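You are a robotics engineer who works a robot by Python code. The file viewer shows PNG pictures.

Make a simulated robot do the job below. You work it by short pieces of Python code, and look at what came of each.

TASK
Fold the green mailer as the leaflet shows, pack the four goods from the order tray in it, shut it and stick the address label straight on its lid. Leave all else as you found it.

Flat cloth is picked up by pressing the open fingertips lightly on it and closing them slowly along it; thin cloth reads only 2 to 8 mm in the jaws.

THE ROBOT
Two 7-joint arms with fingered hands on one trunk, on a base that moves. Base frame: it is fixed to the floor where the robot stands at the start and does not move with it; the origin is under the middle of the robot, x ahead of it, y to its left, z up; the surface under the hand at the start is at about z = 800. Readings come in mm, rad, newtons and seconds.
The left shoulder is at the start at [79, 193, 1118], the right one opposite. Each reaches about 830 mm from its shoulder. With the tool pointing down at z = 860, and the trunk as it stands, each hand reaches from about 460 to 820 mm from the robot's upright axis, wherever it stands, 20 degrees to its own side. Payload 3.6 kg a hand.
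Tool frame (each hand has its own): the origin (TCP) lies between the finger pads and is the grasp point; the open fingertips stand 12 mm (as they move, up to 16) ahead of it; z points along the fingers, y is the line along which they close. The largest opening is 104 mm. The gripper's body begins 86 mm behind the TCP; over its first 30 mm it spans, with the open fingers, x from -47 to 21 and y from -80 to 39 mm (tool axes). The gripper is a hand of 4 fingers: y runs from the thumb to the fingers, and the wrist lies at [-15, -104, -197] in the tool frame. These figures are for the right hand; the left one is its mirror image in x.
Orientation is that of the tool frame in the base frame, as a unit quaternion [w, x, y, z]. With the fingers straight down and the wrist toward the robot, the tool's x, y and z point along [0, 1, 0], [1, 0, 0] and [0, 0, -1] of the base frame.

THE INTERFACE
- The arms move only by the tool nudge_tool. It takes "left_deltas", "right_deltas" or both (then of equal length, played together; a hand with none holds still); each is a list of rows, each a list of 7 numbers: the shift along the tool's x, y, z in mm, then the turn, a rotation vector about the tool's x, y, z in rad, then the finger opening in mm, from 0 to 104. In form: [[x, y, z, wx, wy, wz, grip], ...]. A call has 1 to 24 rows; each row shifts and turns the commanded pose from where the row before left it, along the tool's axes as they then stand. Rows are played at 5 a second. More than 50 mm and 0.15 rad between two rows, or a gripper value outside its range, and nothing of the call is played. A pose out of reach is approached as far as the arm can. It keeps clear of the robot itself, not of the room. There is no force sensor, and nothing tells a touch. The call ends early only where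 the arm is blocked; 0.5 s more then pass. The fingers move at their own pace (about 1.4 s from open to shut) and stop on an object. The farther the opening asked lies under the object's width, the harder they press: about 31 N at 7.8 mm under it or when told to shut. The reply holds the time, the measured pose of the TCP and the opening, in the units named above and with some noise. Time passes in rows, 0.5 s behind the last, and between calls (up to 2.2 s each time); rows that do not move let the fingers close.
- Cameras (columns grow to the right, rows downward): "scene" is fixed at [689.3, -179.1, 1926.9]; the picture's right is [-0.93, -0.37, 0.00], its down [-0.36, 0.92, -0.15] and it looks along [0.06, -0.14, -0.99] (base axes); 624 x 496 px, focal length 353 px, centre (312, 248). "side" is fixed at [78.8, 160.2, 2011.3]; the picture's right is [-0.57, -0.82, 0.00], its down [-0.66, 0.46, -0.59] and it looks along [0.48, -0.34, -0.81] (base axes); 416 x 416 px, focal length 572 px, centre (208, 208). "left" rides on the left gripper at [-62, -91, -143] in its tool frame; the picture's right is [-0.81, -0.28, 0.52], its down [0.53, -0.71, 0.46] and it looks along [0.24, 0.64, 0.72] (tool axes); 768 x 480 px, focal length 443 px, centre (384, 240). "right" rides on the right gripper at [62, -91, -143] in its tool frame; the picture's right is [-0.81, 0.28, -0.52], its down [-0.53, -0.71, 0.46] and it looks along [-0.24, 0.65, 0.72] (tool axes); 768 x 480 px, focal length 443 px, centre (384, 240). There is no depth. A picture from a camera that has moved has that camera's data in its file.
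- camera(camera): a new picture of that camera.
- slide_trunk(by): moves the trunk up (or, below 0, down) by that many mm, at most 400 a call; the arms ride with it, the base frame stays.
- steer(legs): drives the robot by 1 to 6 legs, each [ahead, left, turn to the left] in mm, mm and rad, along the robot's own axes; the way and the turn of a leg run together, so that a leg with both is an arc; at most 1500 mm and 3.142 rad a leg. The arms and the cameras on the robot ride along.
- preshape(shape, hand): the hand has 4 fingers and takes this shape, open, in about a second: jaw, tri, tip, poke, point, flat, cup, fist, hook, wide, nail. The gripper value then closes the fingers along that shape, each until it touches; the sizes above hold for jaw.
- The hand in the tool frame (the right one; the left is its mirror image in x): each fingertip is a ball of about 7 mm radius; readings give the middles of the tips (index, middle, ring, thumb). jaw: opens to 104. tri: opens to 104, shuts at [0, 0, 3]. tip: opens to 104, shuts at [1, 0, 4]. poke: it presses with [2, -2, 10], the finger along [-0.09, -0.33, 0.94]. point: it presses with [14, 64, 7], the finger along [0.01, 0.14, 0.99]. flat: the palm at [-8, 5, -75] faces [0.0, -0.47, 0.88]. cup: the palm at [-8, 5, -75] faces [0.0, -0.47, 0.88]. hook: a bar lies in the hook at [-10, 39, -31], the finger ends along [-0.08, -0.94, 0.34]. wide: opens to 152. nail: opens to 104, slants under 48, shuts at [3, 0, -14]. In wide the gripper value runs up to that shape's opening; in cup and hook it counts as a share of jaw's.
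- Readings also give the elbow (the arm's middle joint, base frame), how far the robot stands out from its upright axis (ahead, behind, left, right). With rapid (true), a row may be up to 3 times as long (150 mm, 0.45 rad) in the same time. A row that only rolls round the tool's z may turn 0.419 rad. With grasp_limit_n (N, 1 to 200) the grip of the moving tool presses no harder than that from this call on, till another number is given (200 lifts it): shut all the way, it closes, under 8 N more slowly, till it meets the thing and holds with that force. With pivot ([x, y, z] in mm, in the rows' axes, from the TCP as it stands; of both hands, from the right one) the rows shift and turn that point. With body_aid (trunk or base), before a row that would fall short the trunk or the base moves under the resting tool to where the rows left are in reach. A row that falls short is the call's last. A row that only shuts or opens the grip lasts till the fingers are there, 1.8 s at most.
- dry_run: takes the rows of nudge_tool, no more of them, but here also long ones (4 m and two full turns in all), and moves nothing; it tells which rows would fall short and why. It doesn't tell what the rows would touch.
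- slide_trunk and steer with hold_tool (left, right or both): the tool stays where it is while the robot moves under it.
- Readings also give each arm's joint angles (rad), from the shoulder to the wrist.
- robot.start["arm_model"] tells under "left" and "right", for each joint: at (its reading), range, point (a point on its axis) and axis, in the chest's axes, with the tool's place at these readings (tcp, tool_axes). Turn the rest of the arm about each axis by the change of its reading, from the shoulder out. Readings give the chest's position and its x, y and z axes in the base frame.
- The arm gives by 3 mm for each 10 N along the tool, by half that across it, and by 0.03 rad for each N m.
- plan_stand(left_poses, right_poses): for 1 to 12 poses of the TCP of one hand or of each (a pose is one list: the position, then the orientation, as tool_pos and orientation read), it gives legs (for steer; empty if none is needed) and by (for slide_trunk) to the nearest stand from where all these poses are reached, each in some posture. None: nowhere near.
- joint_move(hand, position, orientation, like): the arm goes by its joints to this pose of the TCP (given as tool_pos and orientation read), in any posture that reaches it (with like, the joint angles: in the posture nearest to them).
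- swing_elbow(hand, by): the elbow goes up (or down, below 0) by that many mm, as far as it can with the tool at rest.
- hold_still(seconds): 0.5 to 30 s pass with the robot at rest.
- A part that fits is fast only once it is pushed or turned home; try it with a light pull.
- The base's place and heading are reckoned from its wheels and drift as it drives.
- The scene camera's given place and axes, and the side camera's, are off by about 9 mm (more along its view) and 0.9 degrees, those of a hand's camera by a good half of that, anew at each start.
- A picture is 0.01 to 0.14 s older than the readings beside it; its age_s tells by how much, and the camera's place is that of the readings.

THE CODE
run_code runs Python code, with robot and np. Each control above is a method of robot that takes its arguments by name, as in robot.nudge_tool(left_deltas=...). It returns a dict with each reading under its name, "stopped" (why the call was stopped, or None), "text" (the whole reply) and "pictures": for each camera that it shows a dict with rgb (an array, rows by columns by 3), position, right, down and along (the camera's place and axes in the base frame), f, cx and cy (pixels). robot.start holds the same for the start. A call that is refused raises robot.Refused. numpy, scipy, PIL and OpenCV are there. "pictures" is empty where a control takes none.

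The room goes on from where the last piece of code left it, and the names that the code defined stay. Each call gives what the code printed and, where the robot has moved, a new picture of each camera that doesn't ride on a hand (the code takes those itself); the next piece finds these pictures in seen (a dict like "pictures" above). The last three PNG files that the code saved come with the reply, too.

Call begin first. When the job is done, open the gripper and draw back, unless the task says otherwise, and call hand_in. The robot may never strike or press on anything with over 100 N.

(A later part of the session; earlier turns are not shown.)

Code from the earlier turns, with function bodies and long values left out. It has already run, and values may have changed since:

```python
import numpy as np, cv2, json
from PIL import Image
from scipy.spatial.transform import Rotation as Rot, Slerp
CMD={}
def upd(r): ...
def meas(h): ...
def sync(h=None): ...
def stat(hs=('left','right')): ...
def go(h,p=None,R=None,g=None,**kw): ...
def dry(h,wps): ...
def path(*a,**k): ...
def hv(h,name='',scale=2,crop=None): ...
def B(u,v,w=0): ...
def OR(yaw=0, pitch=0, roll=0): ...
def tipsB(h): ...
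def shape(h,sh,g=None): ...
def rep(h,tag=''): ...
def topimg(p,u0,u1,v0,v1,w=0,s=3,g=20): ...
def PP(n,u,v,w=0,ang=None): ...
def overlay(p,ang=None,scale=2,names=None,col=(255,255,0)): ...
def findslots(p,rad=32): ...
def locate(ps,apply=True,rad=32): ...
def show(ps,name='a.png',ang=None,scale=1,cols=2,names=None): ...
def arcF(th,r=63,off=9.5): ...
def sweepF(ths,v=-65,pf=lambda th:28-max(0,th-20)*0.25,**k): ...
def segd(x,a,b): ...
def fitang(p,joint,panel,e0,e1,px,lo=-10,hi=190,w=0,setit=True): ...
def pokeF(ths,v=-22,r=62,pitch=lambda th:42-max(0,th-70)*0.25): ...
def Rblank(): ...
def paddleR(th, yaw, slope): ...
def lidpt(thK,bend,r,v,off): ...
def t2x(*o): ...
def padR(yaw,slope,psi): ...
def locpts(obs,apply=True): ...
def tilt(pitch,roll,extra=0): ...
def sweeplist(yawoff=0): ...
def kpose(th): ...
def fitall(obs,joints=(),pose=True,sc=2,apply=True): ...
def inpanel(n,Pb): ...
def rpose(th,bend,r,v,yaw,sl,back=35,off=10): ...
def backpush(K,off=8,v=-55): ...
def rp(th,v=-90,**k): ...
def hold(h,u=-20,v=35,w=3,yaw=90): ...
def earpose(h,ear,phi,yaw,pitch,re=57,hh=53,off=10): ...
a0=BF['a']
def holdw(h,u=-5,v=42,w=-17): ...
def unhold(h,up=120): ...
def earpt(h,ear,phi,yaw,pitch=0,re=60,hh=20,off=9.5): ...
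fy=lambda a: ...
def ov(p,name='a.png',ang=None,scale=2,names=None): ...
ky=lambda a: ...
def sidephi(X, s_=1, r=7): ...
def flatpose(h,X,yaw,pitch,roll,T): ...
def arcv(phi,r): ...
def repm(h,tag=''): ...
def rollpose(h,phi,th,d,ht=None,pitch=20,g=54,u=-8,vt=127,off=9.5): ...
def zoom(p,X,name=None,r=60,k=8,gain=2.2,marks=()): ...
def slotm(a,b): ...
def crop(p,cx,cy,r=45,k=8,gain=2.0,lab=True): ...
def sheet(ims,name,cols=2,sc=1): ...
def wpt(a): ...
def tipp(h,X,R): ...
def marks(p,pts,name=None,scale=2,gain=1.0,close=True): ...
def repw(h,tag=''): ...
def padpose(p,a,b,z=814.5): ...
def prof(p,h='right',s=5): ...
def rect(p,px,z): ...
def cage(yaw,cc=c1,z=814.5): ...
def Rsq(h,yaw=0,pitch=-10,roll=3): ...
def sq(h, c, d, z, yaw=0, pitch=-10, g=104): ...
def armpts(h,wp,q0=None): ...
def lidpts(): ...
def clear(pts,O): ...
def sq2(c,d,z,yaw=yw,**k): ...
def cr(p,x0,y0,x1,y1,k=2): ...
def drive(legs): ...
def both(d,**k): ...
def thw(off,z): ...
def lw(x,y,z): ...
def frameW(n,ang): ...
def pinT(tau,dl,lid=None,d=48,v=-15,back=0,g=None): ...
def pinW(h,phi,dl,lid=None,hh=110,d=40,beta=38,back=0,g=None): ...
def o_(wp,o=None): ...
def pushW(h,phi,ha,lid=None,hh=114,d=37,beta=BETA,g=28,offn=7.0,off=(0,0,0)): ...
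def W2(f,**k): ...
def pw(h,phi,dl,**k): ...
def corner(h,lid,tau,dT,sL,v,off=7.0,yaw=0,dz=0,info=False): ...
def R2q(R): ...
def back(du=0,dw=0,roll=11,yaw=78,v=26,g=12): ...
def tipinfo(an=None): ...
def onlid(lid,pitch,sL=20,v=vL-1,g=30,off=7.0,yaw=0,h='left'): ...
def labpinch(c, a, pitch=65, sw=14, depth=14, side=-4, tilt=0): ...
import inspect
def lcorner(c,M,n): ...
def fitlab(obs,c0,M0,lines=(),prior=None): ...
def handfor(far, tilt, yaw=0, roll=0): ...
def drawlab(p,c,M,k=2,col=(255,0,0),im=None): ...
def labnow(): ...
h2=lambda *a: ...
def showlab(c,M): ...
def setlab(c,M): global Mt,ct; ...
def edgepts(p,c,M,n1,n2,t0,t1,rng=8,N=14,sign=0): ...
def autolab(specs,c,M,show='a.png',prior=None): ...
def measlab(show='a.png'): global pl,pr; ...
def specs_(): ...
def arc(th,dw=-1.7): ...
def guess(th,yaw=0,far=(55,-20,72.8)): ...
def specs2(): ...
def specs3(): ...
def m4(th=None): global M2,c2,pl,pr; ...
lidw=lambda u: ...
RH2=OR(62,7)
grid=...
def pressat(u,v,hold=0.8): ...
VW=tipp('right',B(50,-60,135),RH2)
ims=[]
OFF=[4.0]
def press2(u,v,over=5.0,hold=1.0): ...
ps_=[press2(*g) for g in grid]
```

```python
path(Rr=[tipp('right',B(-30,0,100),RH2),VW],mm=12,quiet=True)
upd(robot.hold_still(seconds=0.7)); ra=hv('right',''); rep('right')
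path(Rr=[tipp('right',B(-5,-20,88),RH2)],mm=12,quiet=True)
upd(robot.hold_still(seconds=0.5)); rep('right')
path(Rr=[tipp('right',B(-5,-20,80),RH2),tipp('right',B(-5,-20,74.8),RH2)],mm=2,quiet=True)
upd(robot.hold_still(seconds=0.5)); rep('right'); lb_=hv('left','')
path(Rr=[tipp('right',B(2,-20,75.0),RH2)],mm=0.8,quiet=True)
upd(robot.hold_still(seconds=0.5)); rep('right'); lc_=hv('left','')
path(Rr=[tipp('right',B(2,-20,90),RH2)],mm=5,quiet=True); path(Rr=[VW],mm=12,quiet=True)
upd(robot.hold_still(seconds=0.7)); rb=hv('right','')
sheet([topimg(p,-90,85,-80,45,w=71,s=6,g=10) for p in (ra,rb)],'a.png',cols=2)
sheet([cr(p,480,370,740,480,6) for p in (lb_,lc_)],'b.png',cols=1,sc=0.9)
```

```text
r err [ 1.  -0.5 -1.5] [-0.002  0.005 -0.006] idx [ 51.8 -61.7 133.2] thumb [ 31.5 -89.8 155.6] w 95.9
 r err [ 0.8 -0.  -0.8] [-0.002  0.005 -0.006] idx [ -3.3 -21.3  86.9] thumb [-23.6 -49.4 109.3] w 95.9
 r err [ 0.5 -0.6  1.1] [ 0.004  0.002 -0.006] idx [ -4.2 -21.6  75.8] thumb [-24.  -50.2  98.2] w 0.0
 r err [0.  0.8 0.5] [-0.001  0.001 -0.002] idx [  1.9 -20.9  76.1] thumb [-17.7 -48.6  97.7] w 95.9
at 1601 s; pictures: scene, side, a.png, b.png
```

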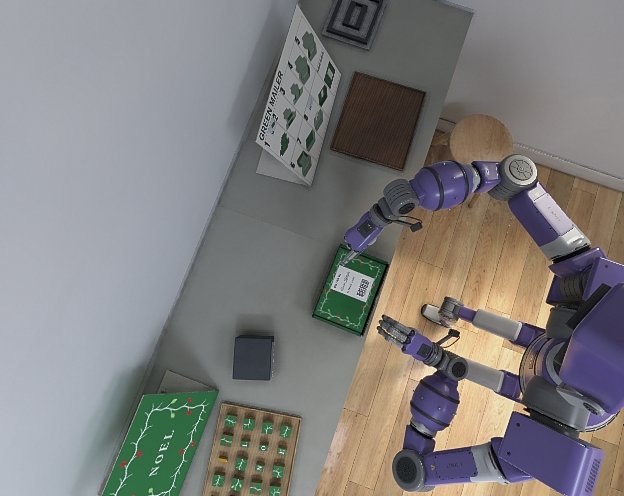

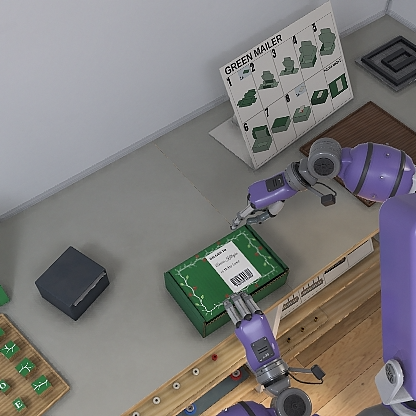

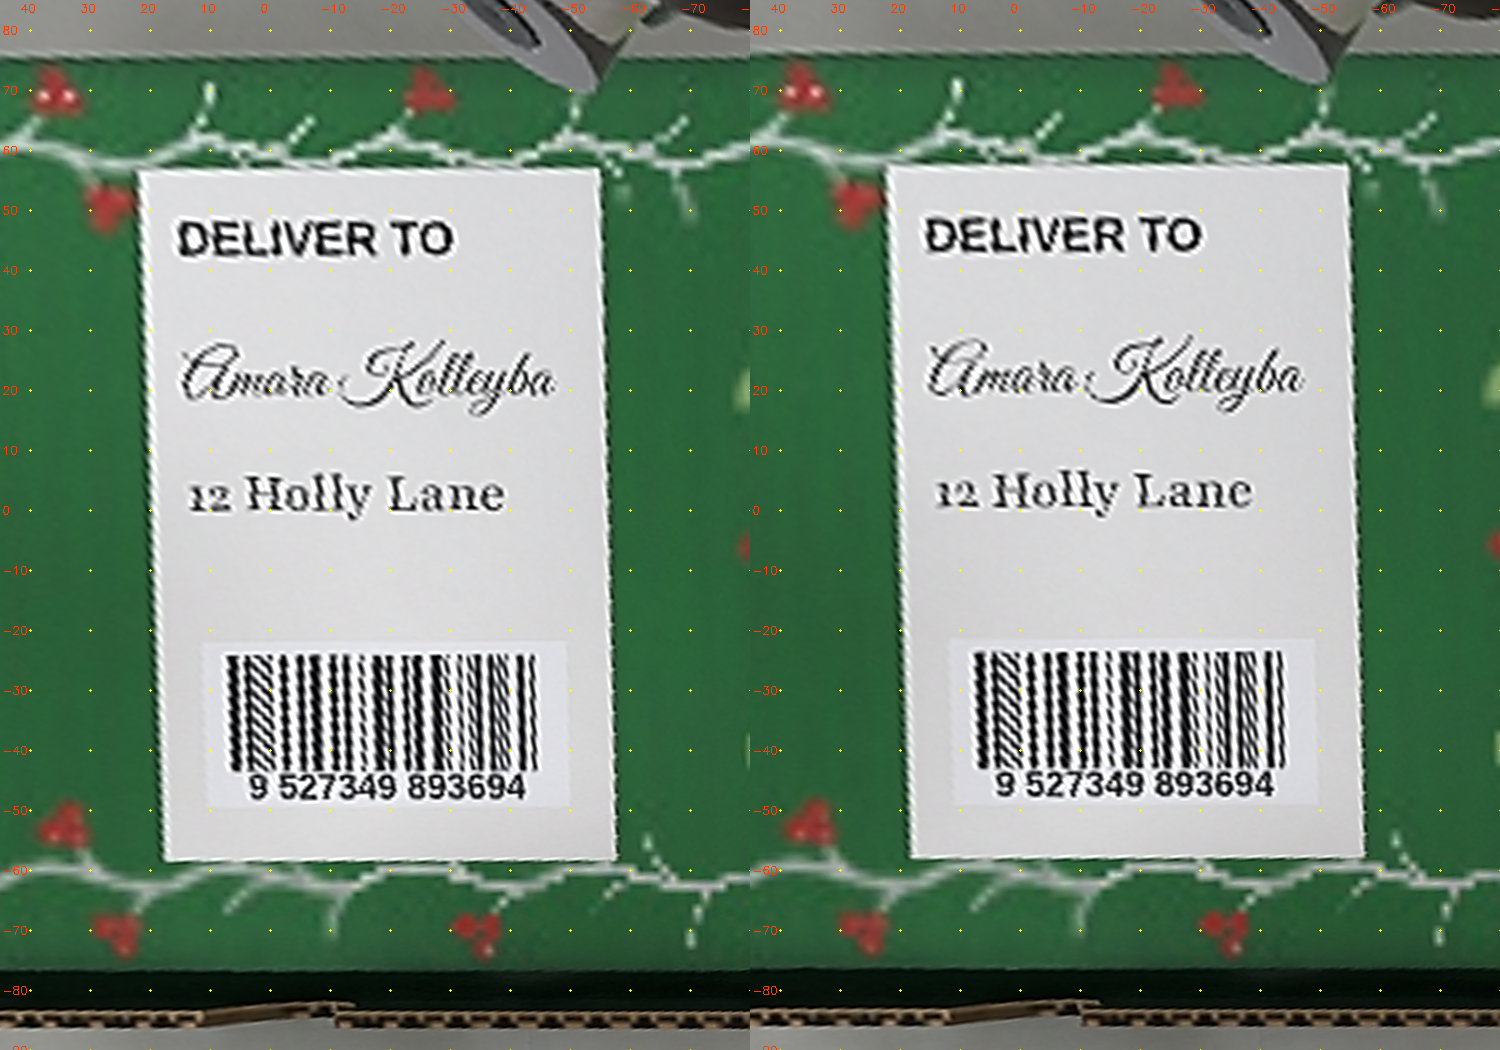

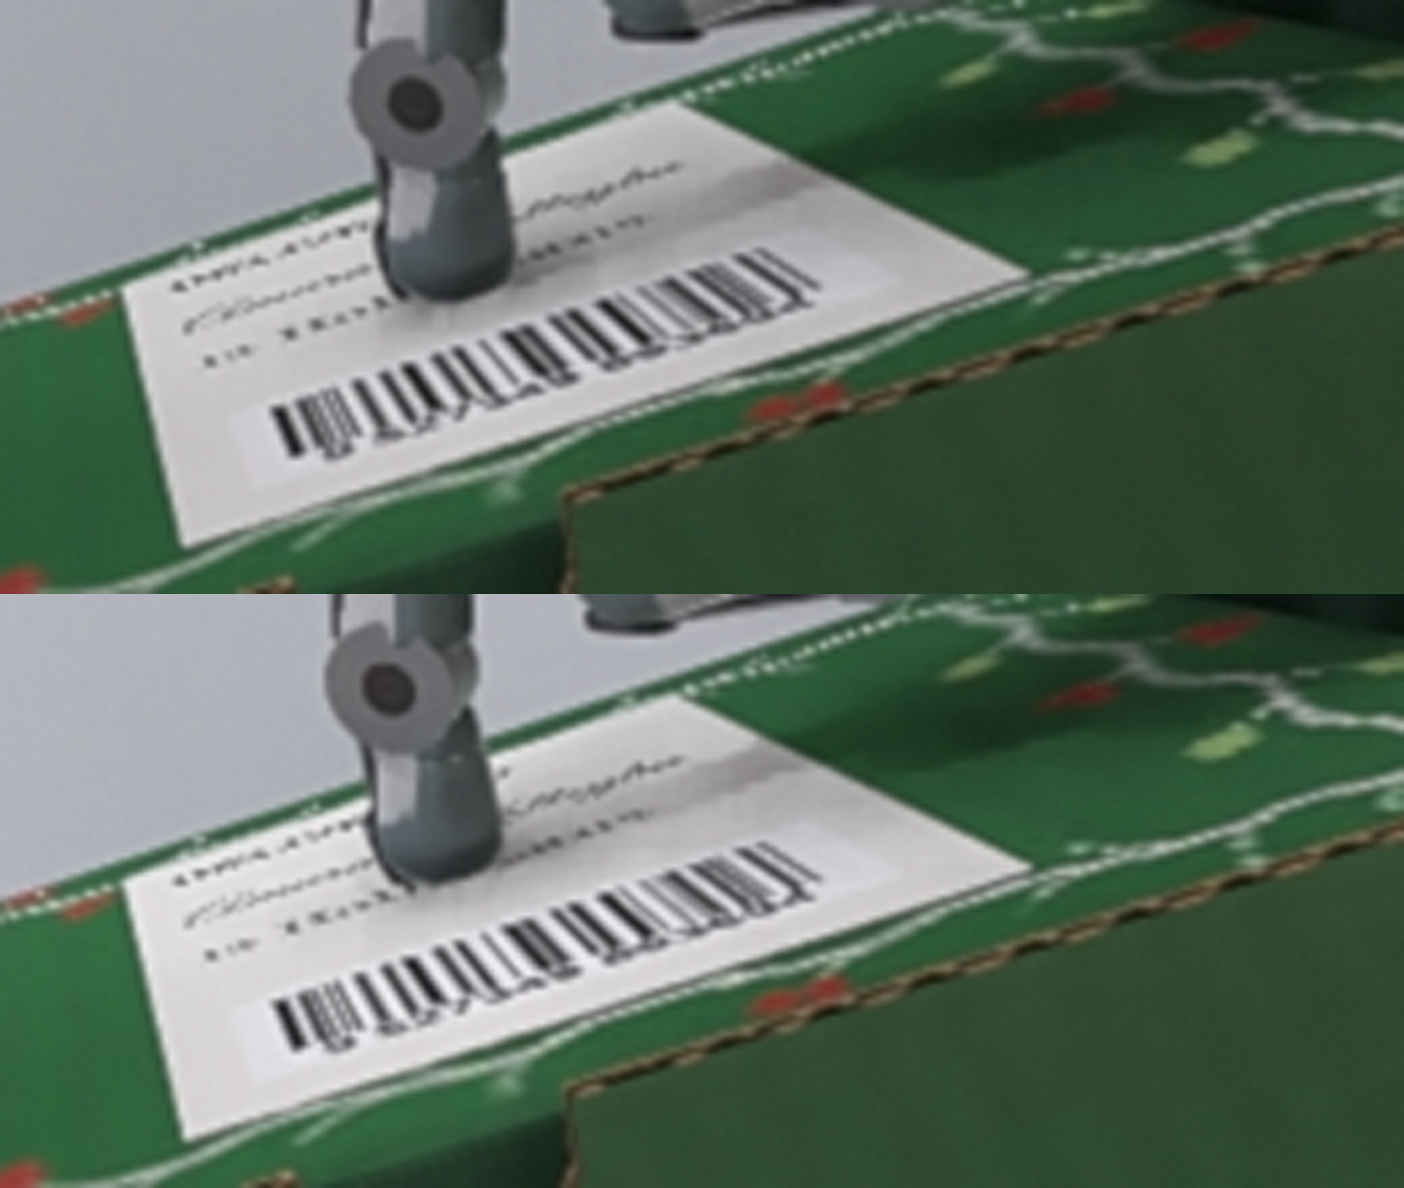

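```python
path(Rr=[(B(10,-215,190),OR(55,15),None)],mm=15,rad=0.05)
shape('right','jaw')
go('right',g=104,quiet=True,grasp_limit_n=200)
upd(robot.hold_still(seconds=1.0))
pr=hv('right','r.png'); prF=pr
Image.fromarray(cr(pr,40,30,330,370,4)).save('a.png')
```

```text
right pos [ 587.2 -442.1  993.4] err [0.3 0.6 0.4] rot err [ 0.004 -0.003 -0.003] w 95.9 point elbow [257.1, -697.8, 1105.4] q [1.937, 1.054, -1.236, 1.613, 1.927, -0.944, -0.553]
at 1605 s; pictures: scene, side, r.png, a.png
```

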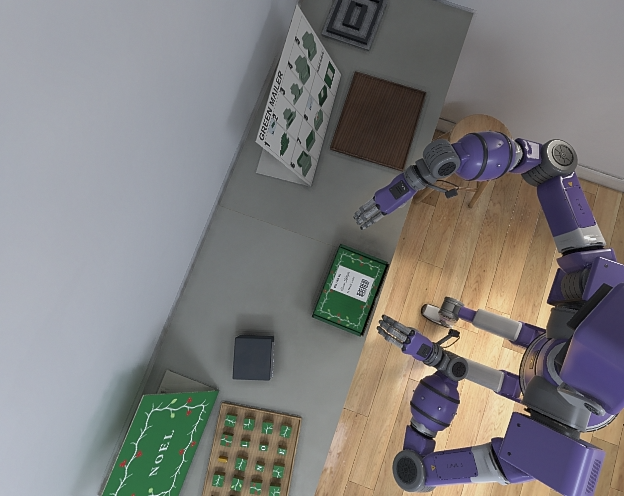

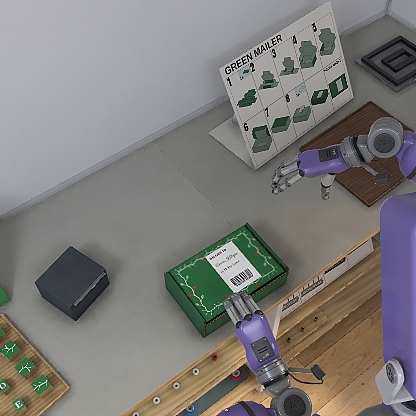

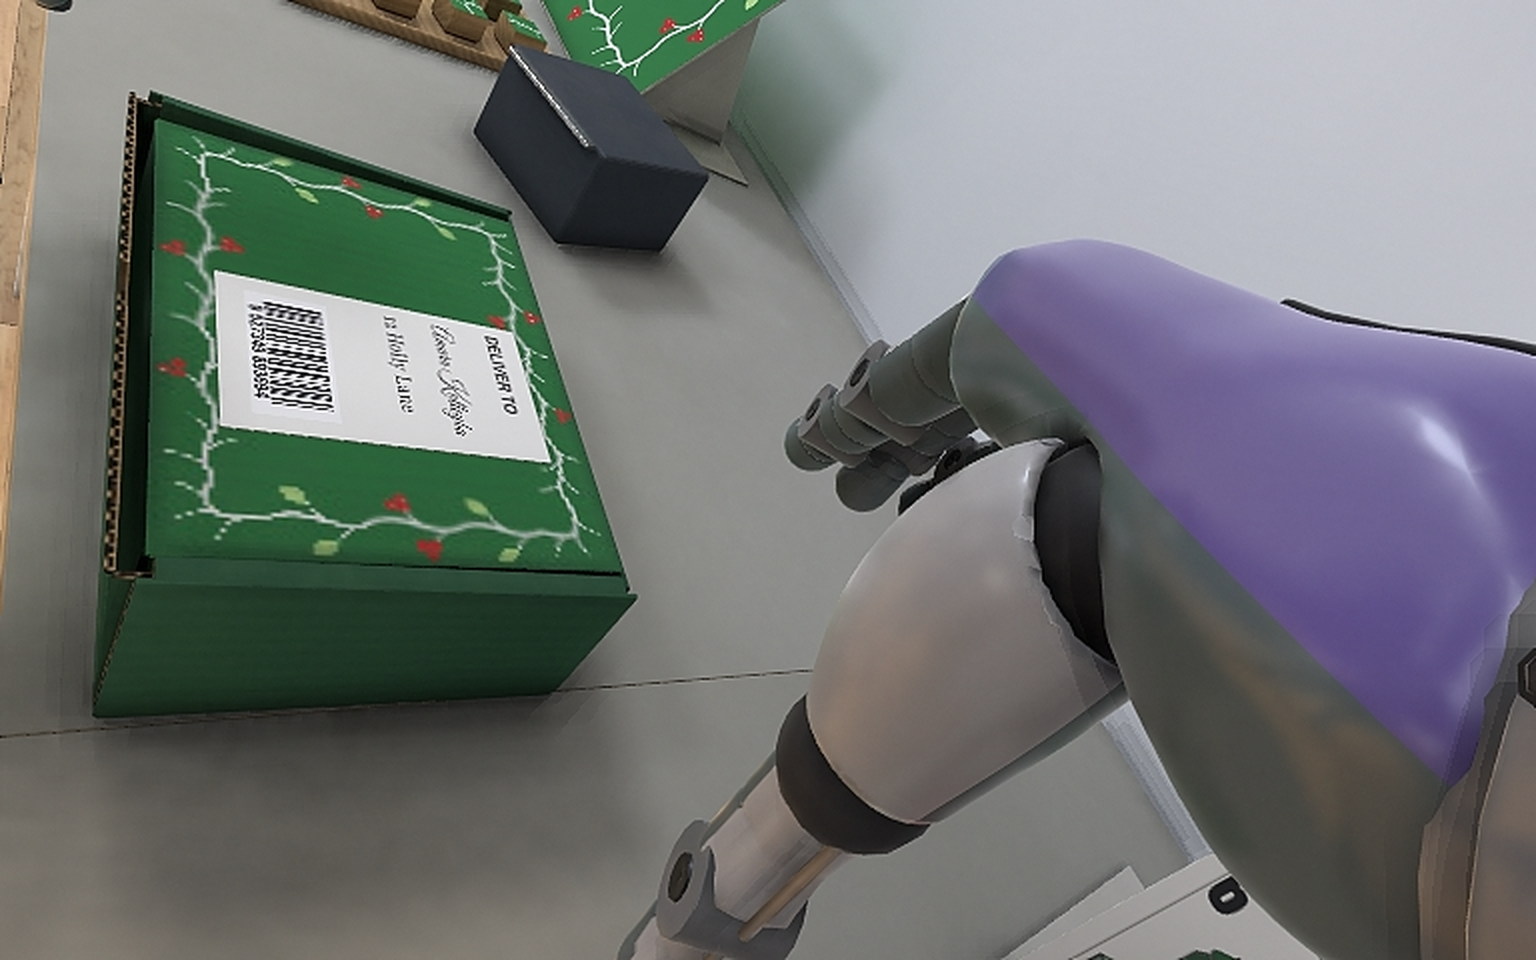

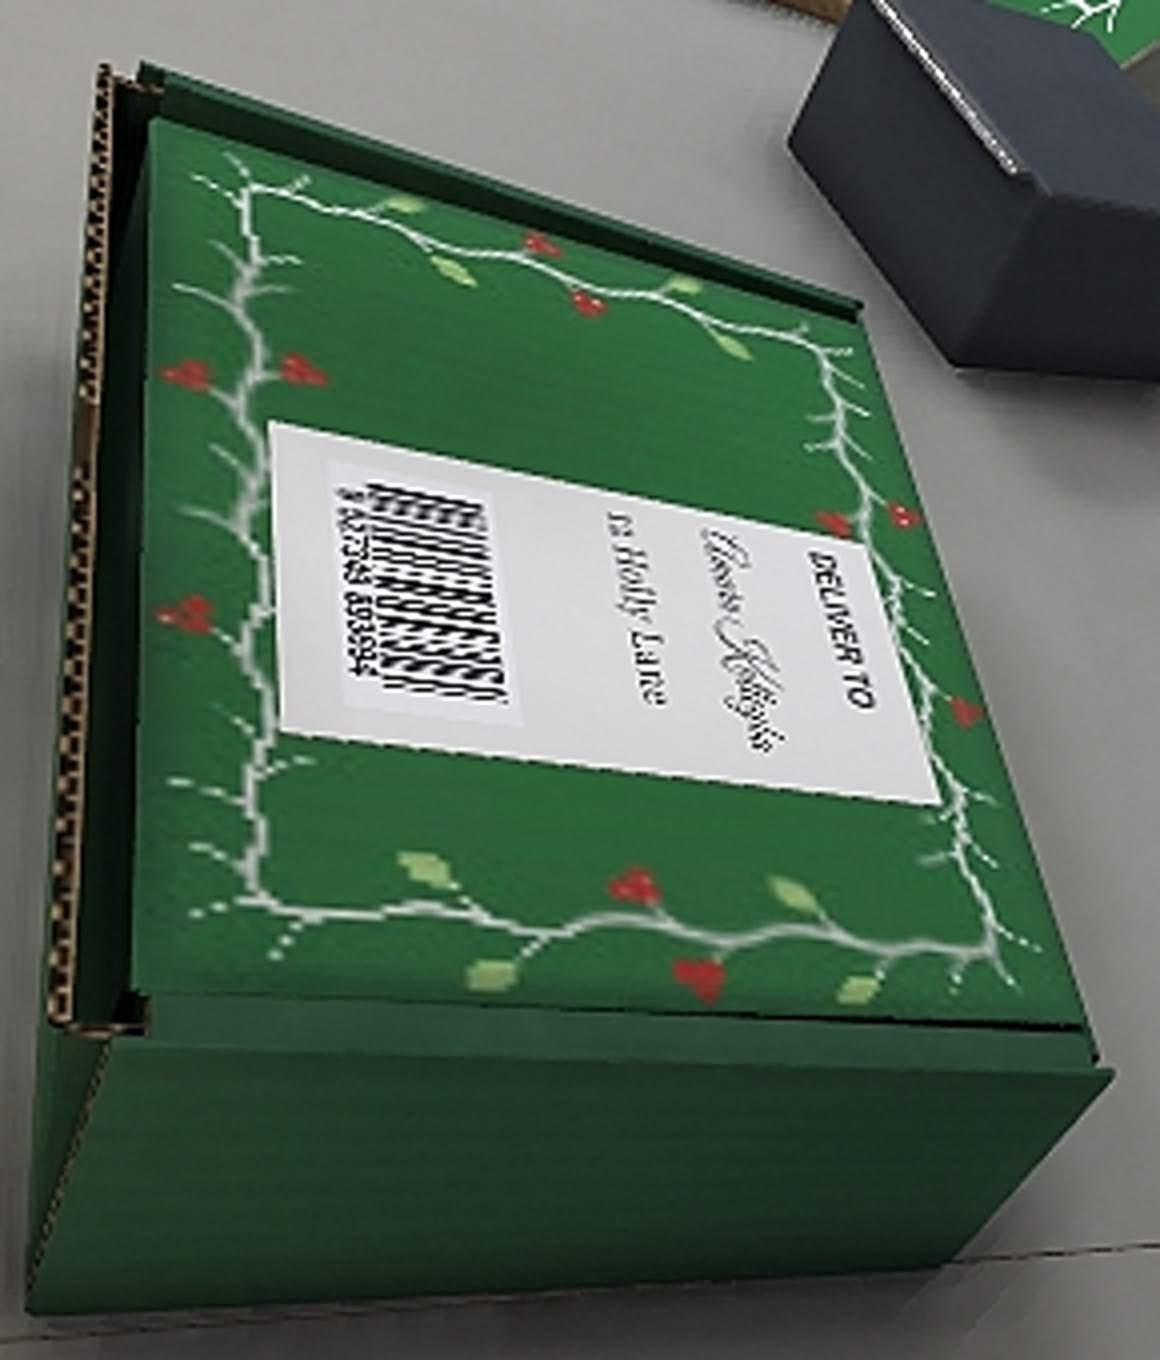

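```python
src=np.float32([(153,118),(856,319),(1080,1025),(135,990)])  # lid corners: front-left, back-left, back-right, front-right
dst=np.float32([(-75.5,107.5),(75.5,107.5),(75.5,-107.5),(-75.5,-107.5)])
H=cv2.getPerspectiveTransform(src,dst)
q=cv2.perspectiveTransform(np.float32([[(269,421),(863,545),(941,805),(279,730)]]),H)[0]
print(q.round(1),'centre',q.mean(0).round(1))
l=(q[1]-q[0]+q[2]-q[3]); s=(q[0]-q[3]+q[1]-q[2]); print('long side',np.degrees(np.arctan2(l[1],l[0])).round(2),'short side',(np.degrees(np.arctan2(s[1],s[0]))-90).round(2))
pk=np.array([480,-20,1030.]); Rk=OR(-25,45)
r=dry('left',[(pk,Rk,10)])
path(L=[(pk,Rk,10)],mm=15,rad=0.05)
go('left',g=104,quiet=True,grasp_limit_n=200)
upd(robot.hold_still(seconds=10)); stat()
pl=hv('left','l.png')
s1=robot.camera(camera='scene')['pictures']['scene']; s2=robot.camera(camera='side')['pictures']['side']
a0=robot.start['pictures']
sheet([cr(a0['scene'],90,0,540,496,2),cr(s1,90,0,540,496,2)],'a.png',cols=2)
sheet([cr(a0['side'],0,0,416,416,2),cr(s2,0,0,416,416,2)],'b.png',cols=2)
```

```text
[[-56.6  20.2]
 [ 58.8  19.7]
 [ 59.4 -55.4]
 [-56.8 -55.8]] centre [  1.2 -17.8]
long side -0.02 short side 0.19
left hand would fall short: row 1 (row 1: joint 4 at its end (1 is at the shoulder); short by 157.0 mm and 0.454 rad; another posture of the arm reaches the last pose; with body_aid the robot looks for a place from which the rows are in reach)
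left fingertips at the last pose, as now bent (base frame): [[487.0, -30.0, 1035.0], [493.0, -15.0, 1034.0], [498.0, 2.0, 1038.0], [473.0, -17.0, 1018.0]]
left hand would fall short: row 2, 3, 4, 5, 6, 7, 8, 9, 10, 11, 12, 13 (row 2: joint 4 at its end (1 is at the shoulder); short by 3.0 mm and 0.017 rad; another posture of the arm reaches the last pose; with body_aid the robot looks for a place from which the rows are in reach)
left fingertips at the last pose, as now bent (base frame): [[487.0, -30.0, 1035.0], [493.0, -15.0, 1034.0], [498.0, 2.0, 1038.0], [473.0, -17.0, 1018.0]]
Traceback (most recent call last):
  File "code299", line 9, in <module>
    path(L=[(pk,Rk,10)],mm=15,rad=0.05)
    ~~~~^^^^^^^^^^^^^^^^^^^^^^^^^^^^^^^
  File "code10", line 8, in path
    with contextlib.redirect_stdout(buf): return _old(*a,**k)
                                                 ~~~~^^^^^^^^
Halt: dry run falls short (chunk at row 0 of 13)
at 1605 s; pictures: scene, side
```

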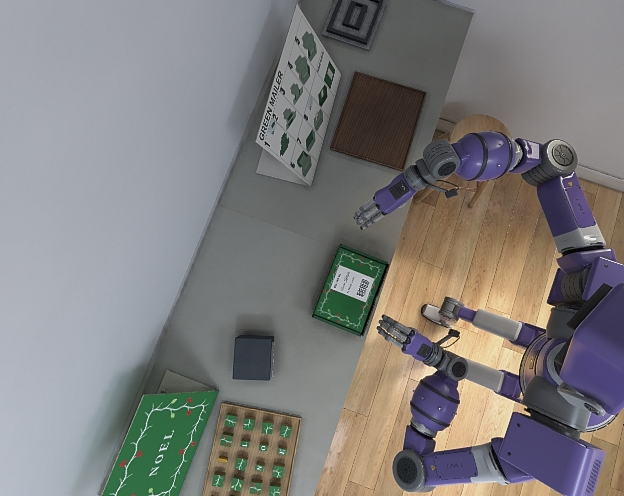

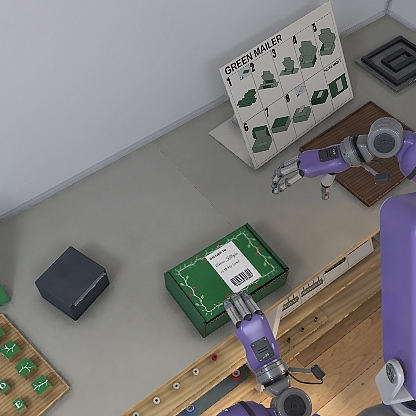

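```python
Rl=CMD['left'][1]; P0=CMD['left'][0]
for w in ([(P0+[50,0,60],Rl,10),(np.array([580,-50,1060.]),OR(-20,50),10)],[(P0+[60,0,70],Rl,10),(np.array([600,-50,1060.]),OR(-10,55),10)]):
    r=dry('left',w)
    if 'every row' in r['text']: break
path(L=w,mm=15,rad=0.05)
go('left',g=104,quiet=True,grasp_limit_n=200)
upd(robot.hold_still(seconds=10)); stat()
s1=robot.camera(camera='scene')['pictures']['scene']; s2=robot.camera(camera='side')['pictures']['side']
a0=robot.start['pictures']
pr=hv('right','r.png')
sheet([cr(a0['scene'],90,0,540,496,2),cr(s1,90,0,540,496,2)],'a.png',cols=2)
sheet([cr(a0['side'],0,0,416,416,2),cr(s2,0,0,416,416,2)],'b.png',cols=2)
```

```text
every row is in reach
left fingertips at the last pose, as now bent (base frame): [[588.0, -59.0, 1066.0], [592.0, -44.0, 1065.0], [596.0, -26.0, 1069.0], [574.0, -48.0, 1048.0]]
left pos [ 580.8  -49.4 1059.6] err [ 0.8  0.6 -0.4] rot err [ 0.002  0.002 -0.006] w 8.4 jaw elbow [180.5, 242.9, 1101.1] q [1.798, 1.344, -1.285, 2.262, 0.068, -0.585, 1.44]
left pos [ 579.7  -49.4 1059.4] err [-0.3  0.6 -0.6] rot err [ 0.001  0.002 -0.005] w 101.9 jaw elbow [180.5, 242.9, 1101.1] q [1.798, 1.344, -1.285, 2.264, 0.068, -0.586, 1.442]
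right pos [ 587.5 -440.9  991.7] err [ 0.6  1.8 -1.3] rot err [ 0.002 -0.002 -0.003] w 100.0 jaw elbow [258.5, -694.2, 1110.6] q [1.99, 1.061, -1.295, 1.613, 1.957, -0.927, -0.562]
at 1621 s; pictures: scene, side, r.png, a.png, b.png
```

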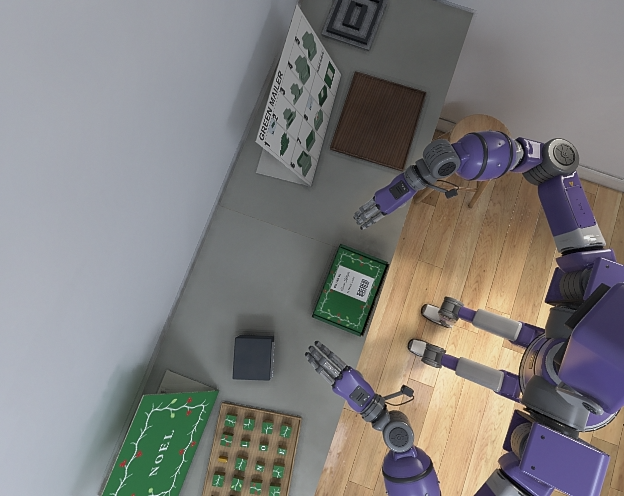

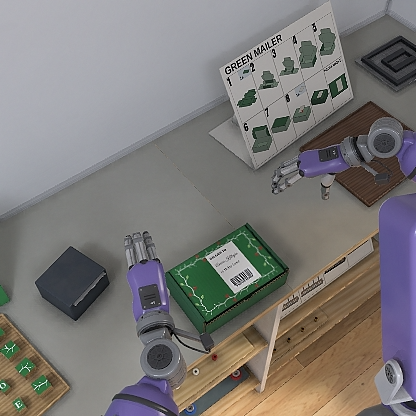

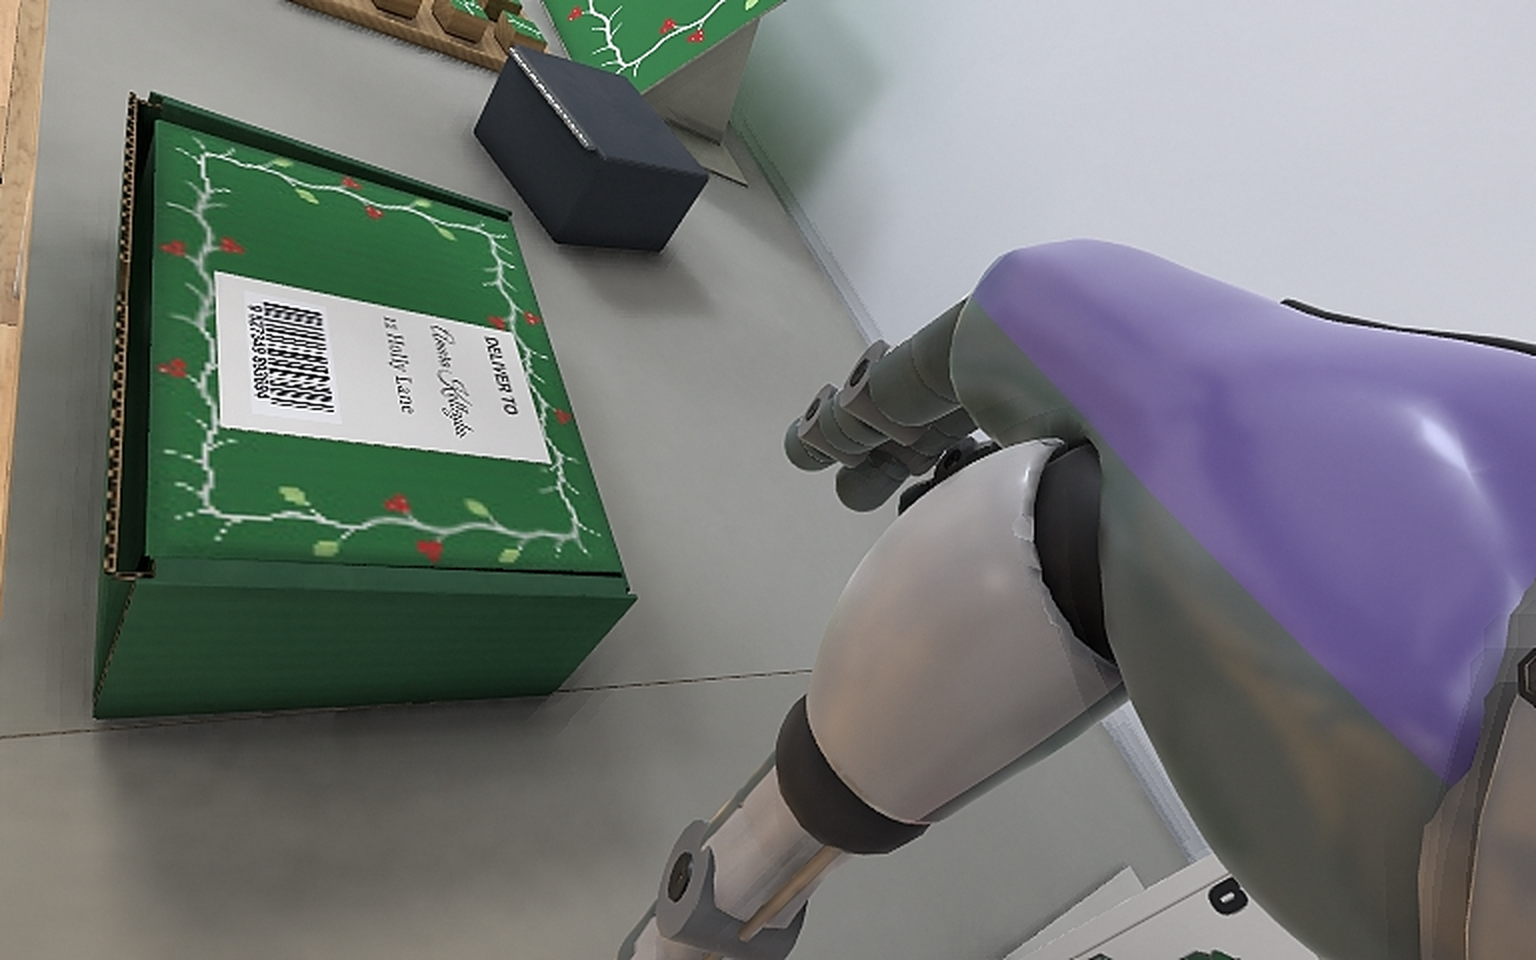

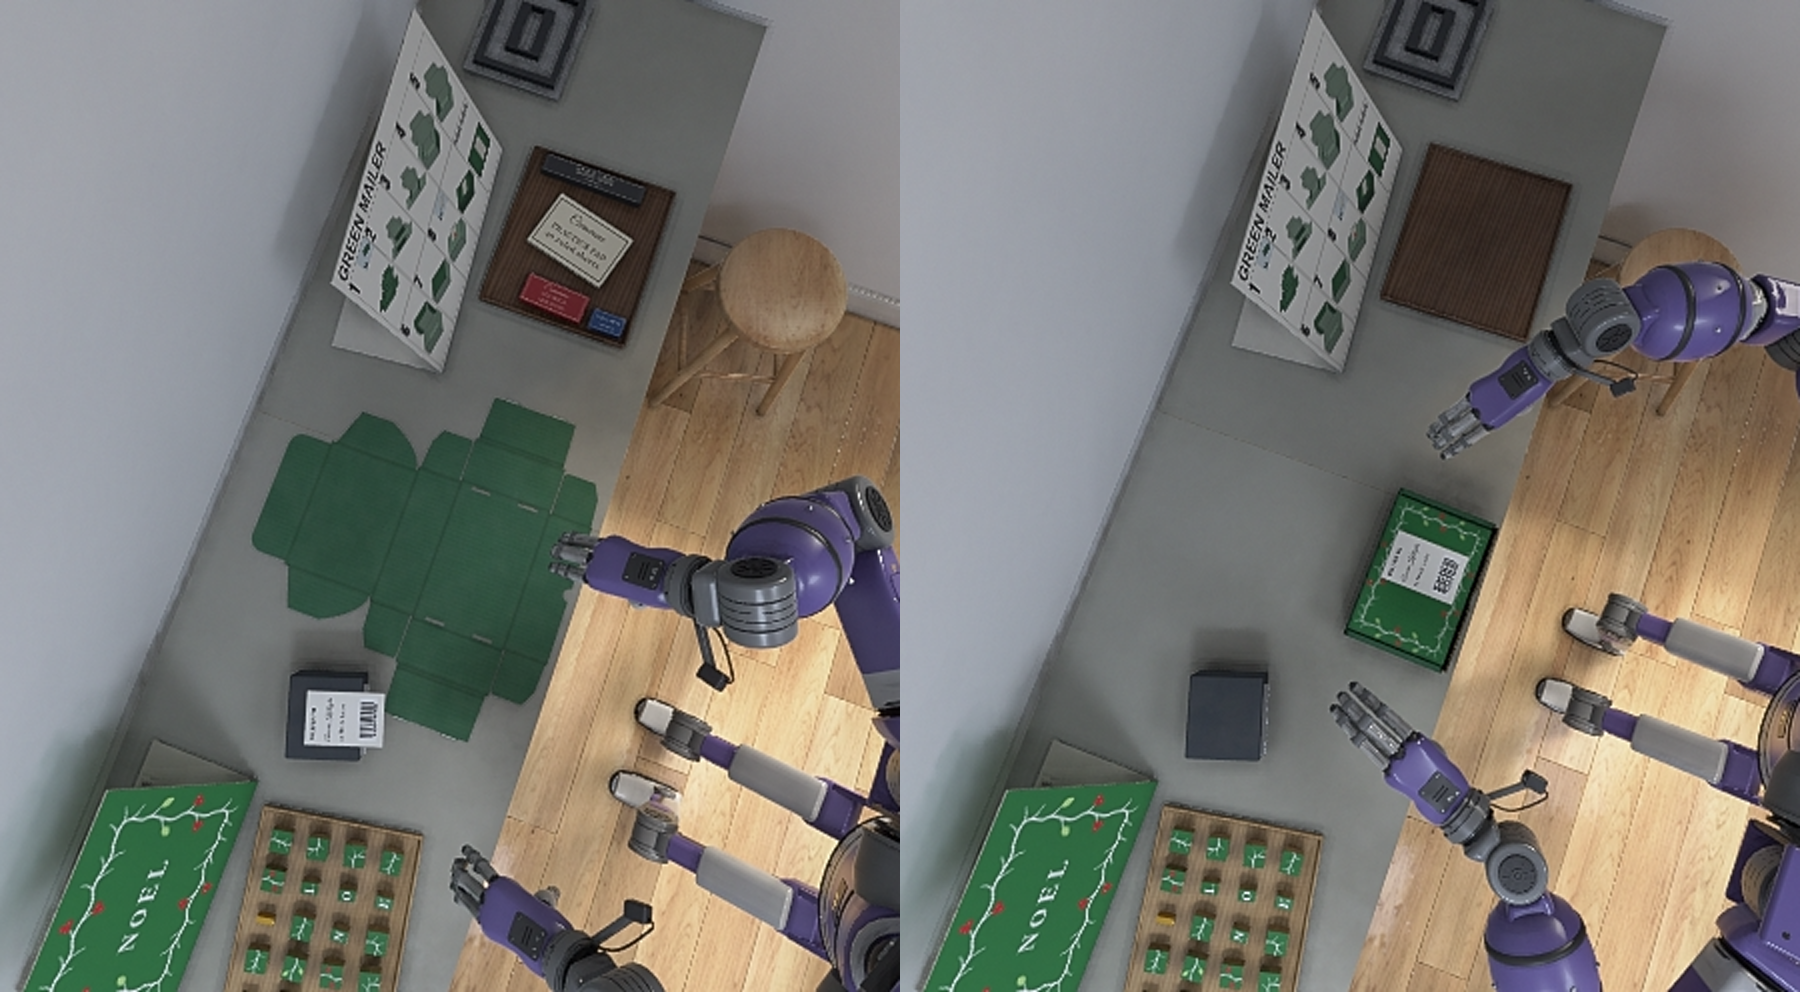

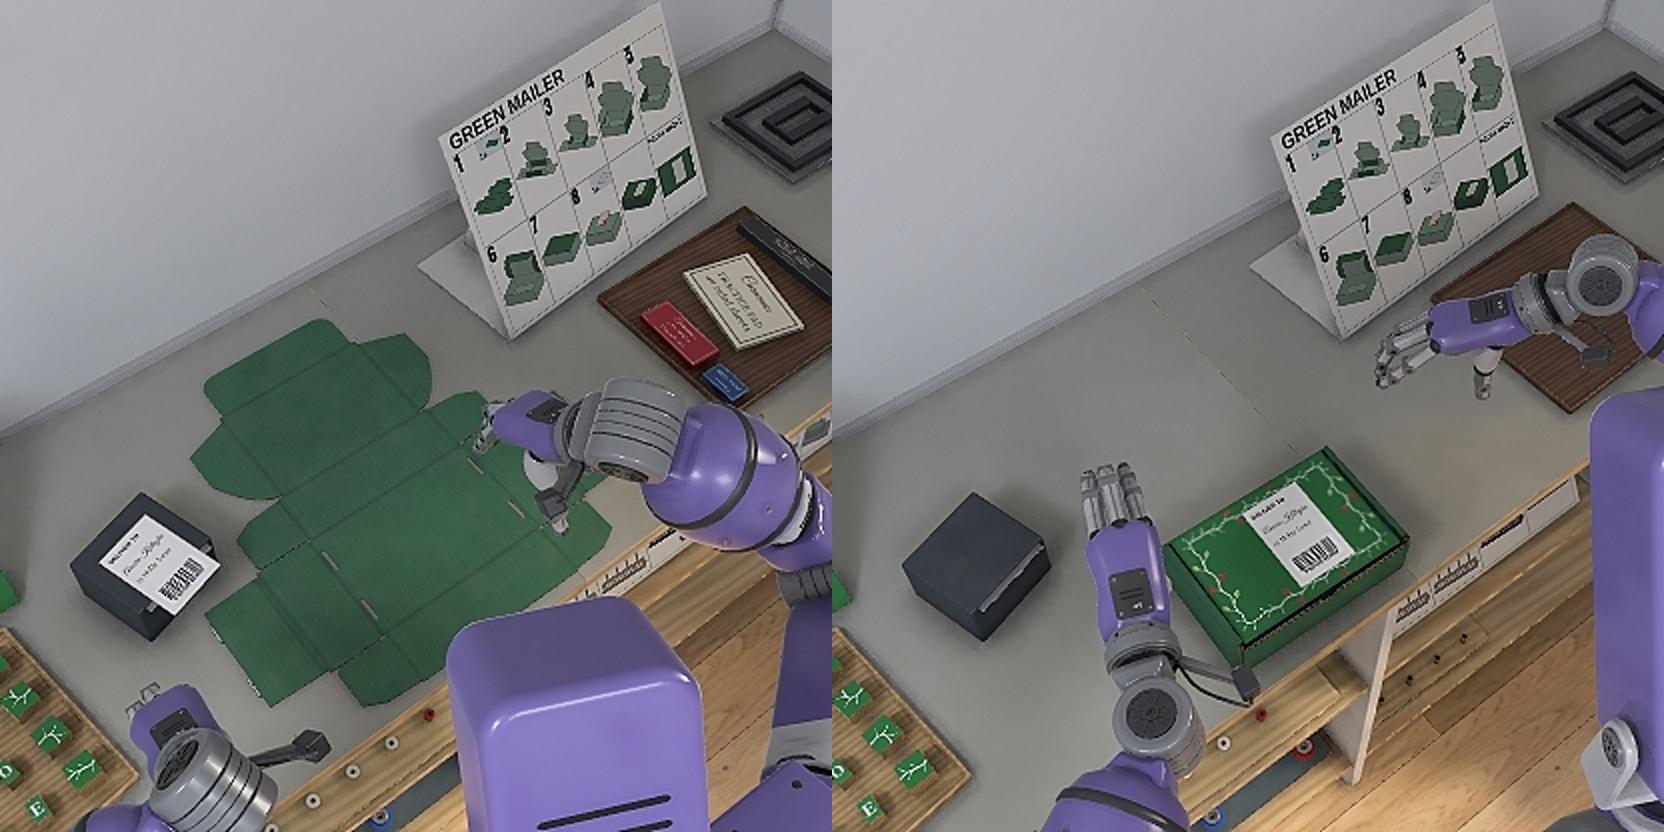

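Request:
hand_in()

```text
Handed in.
```

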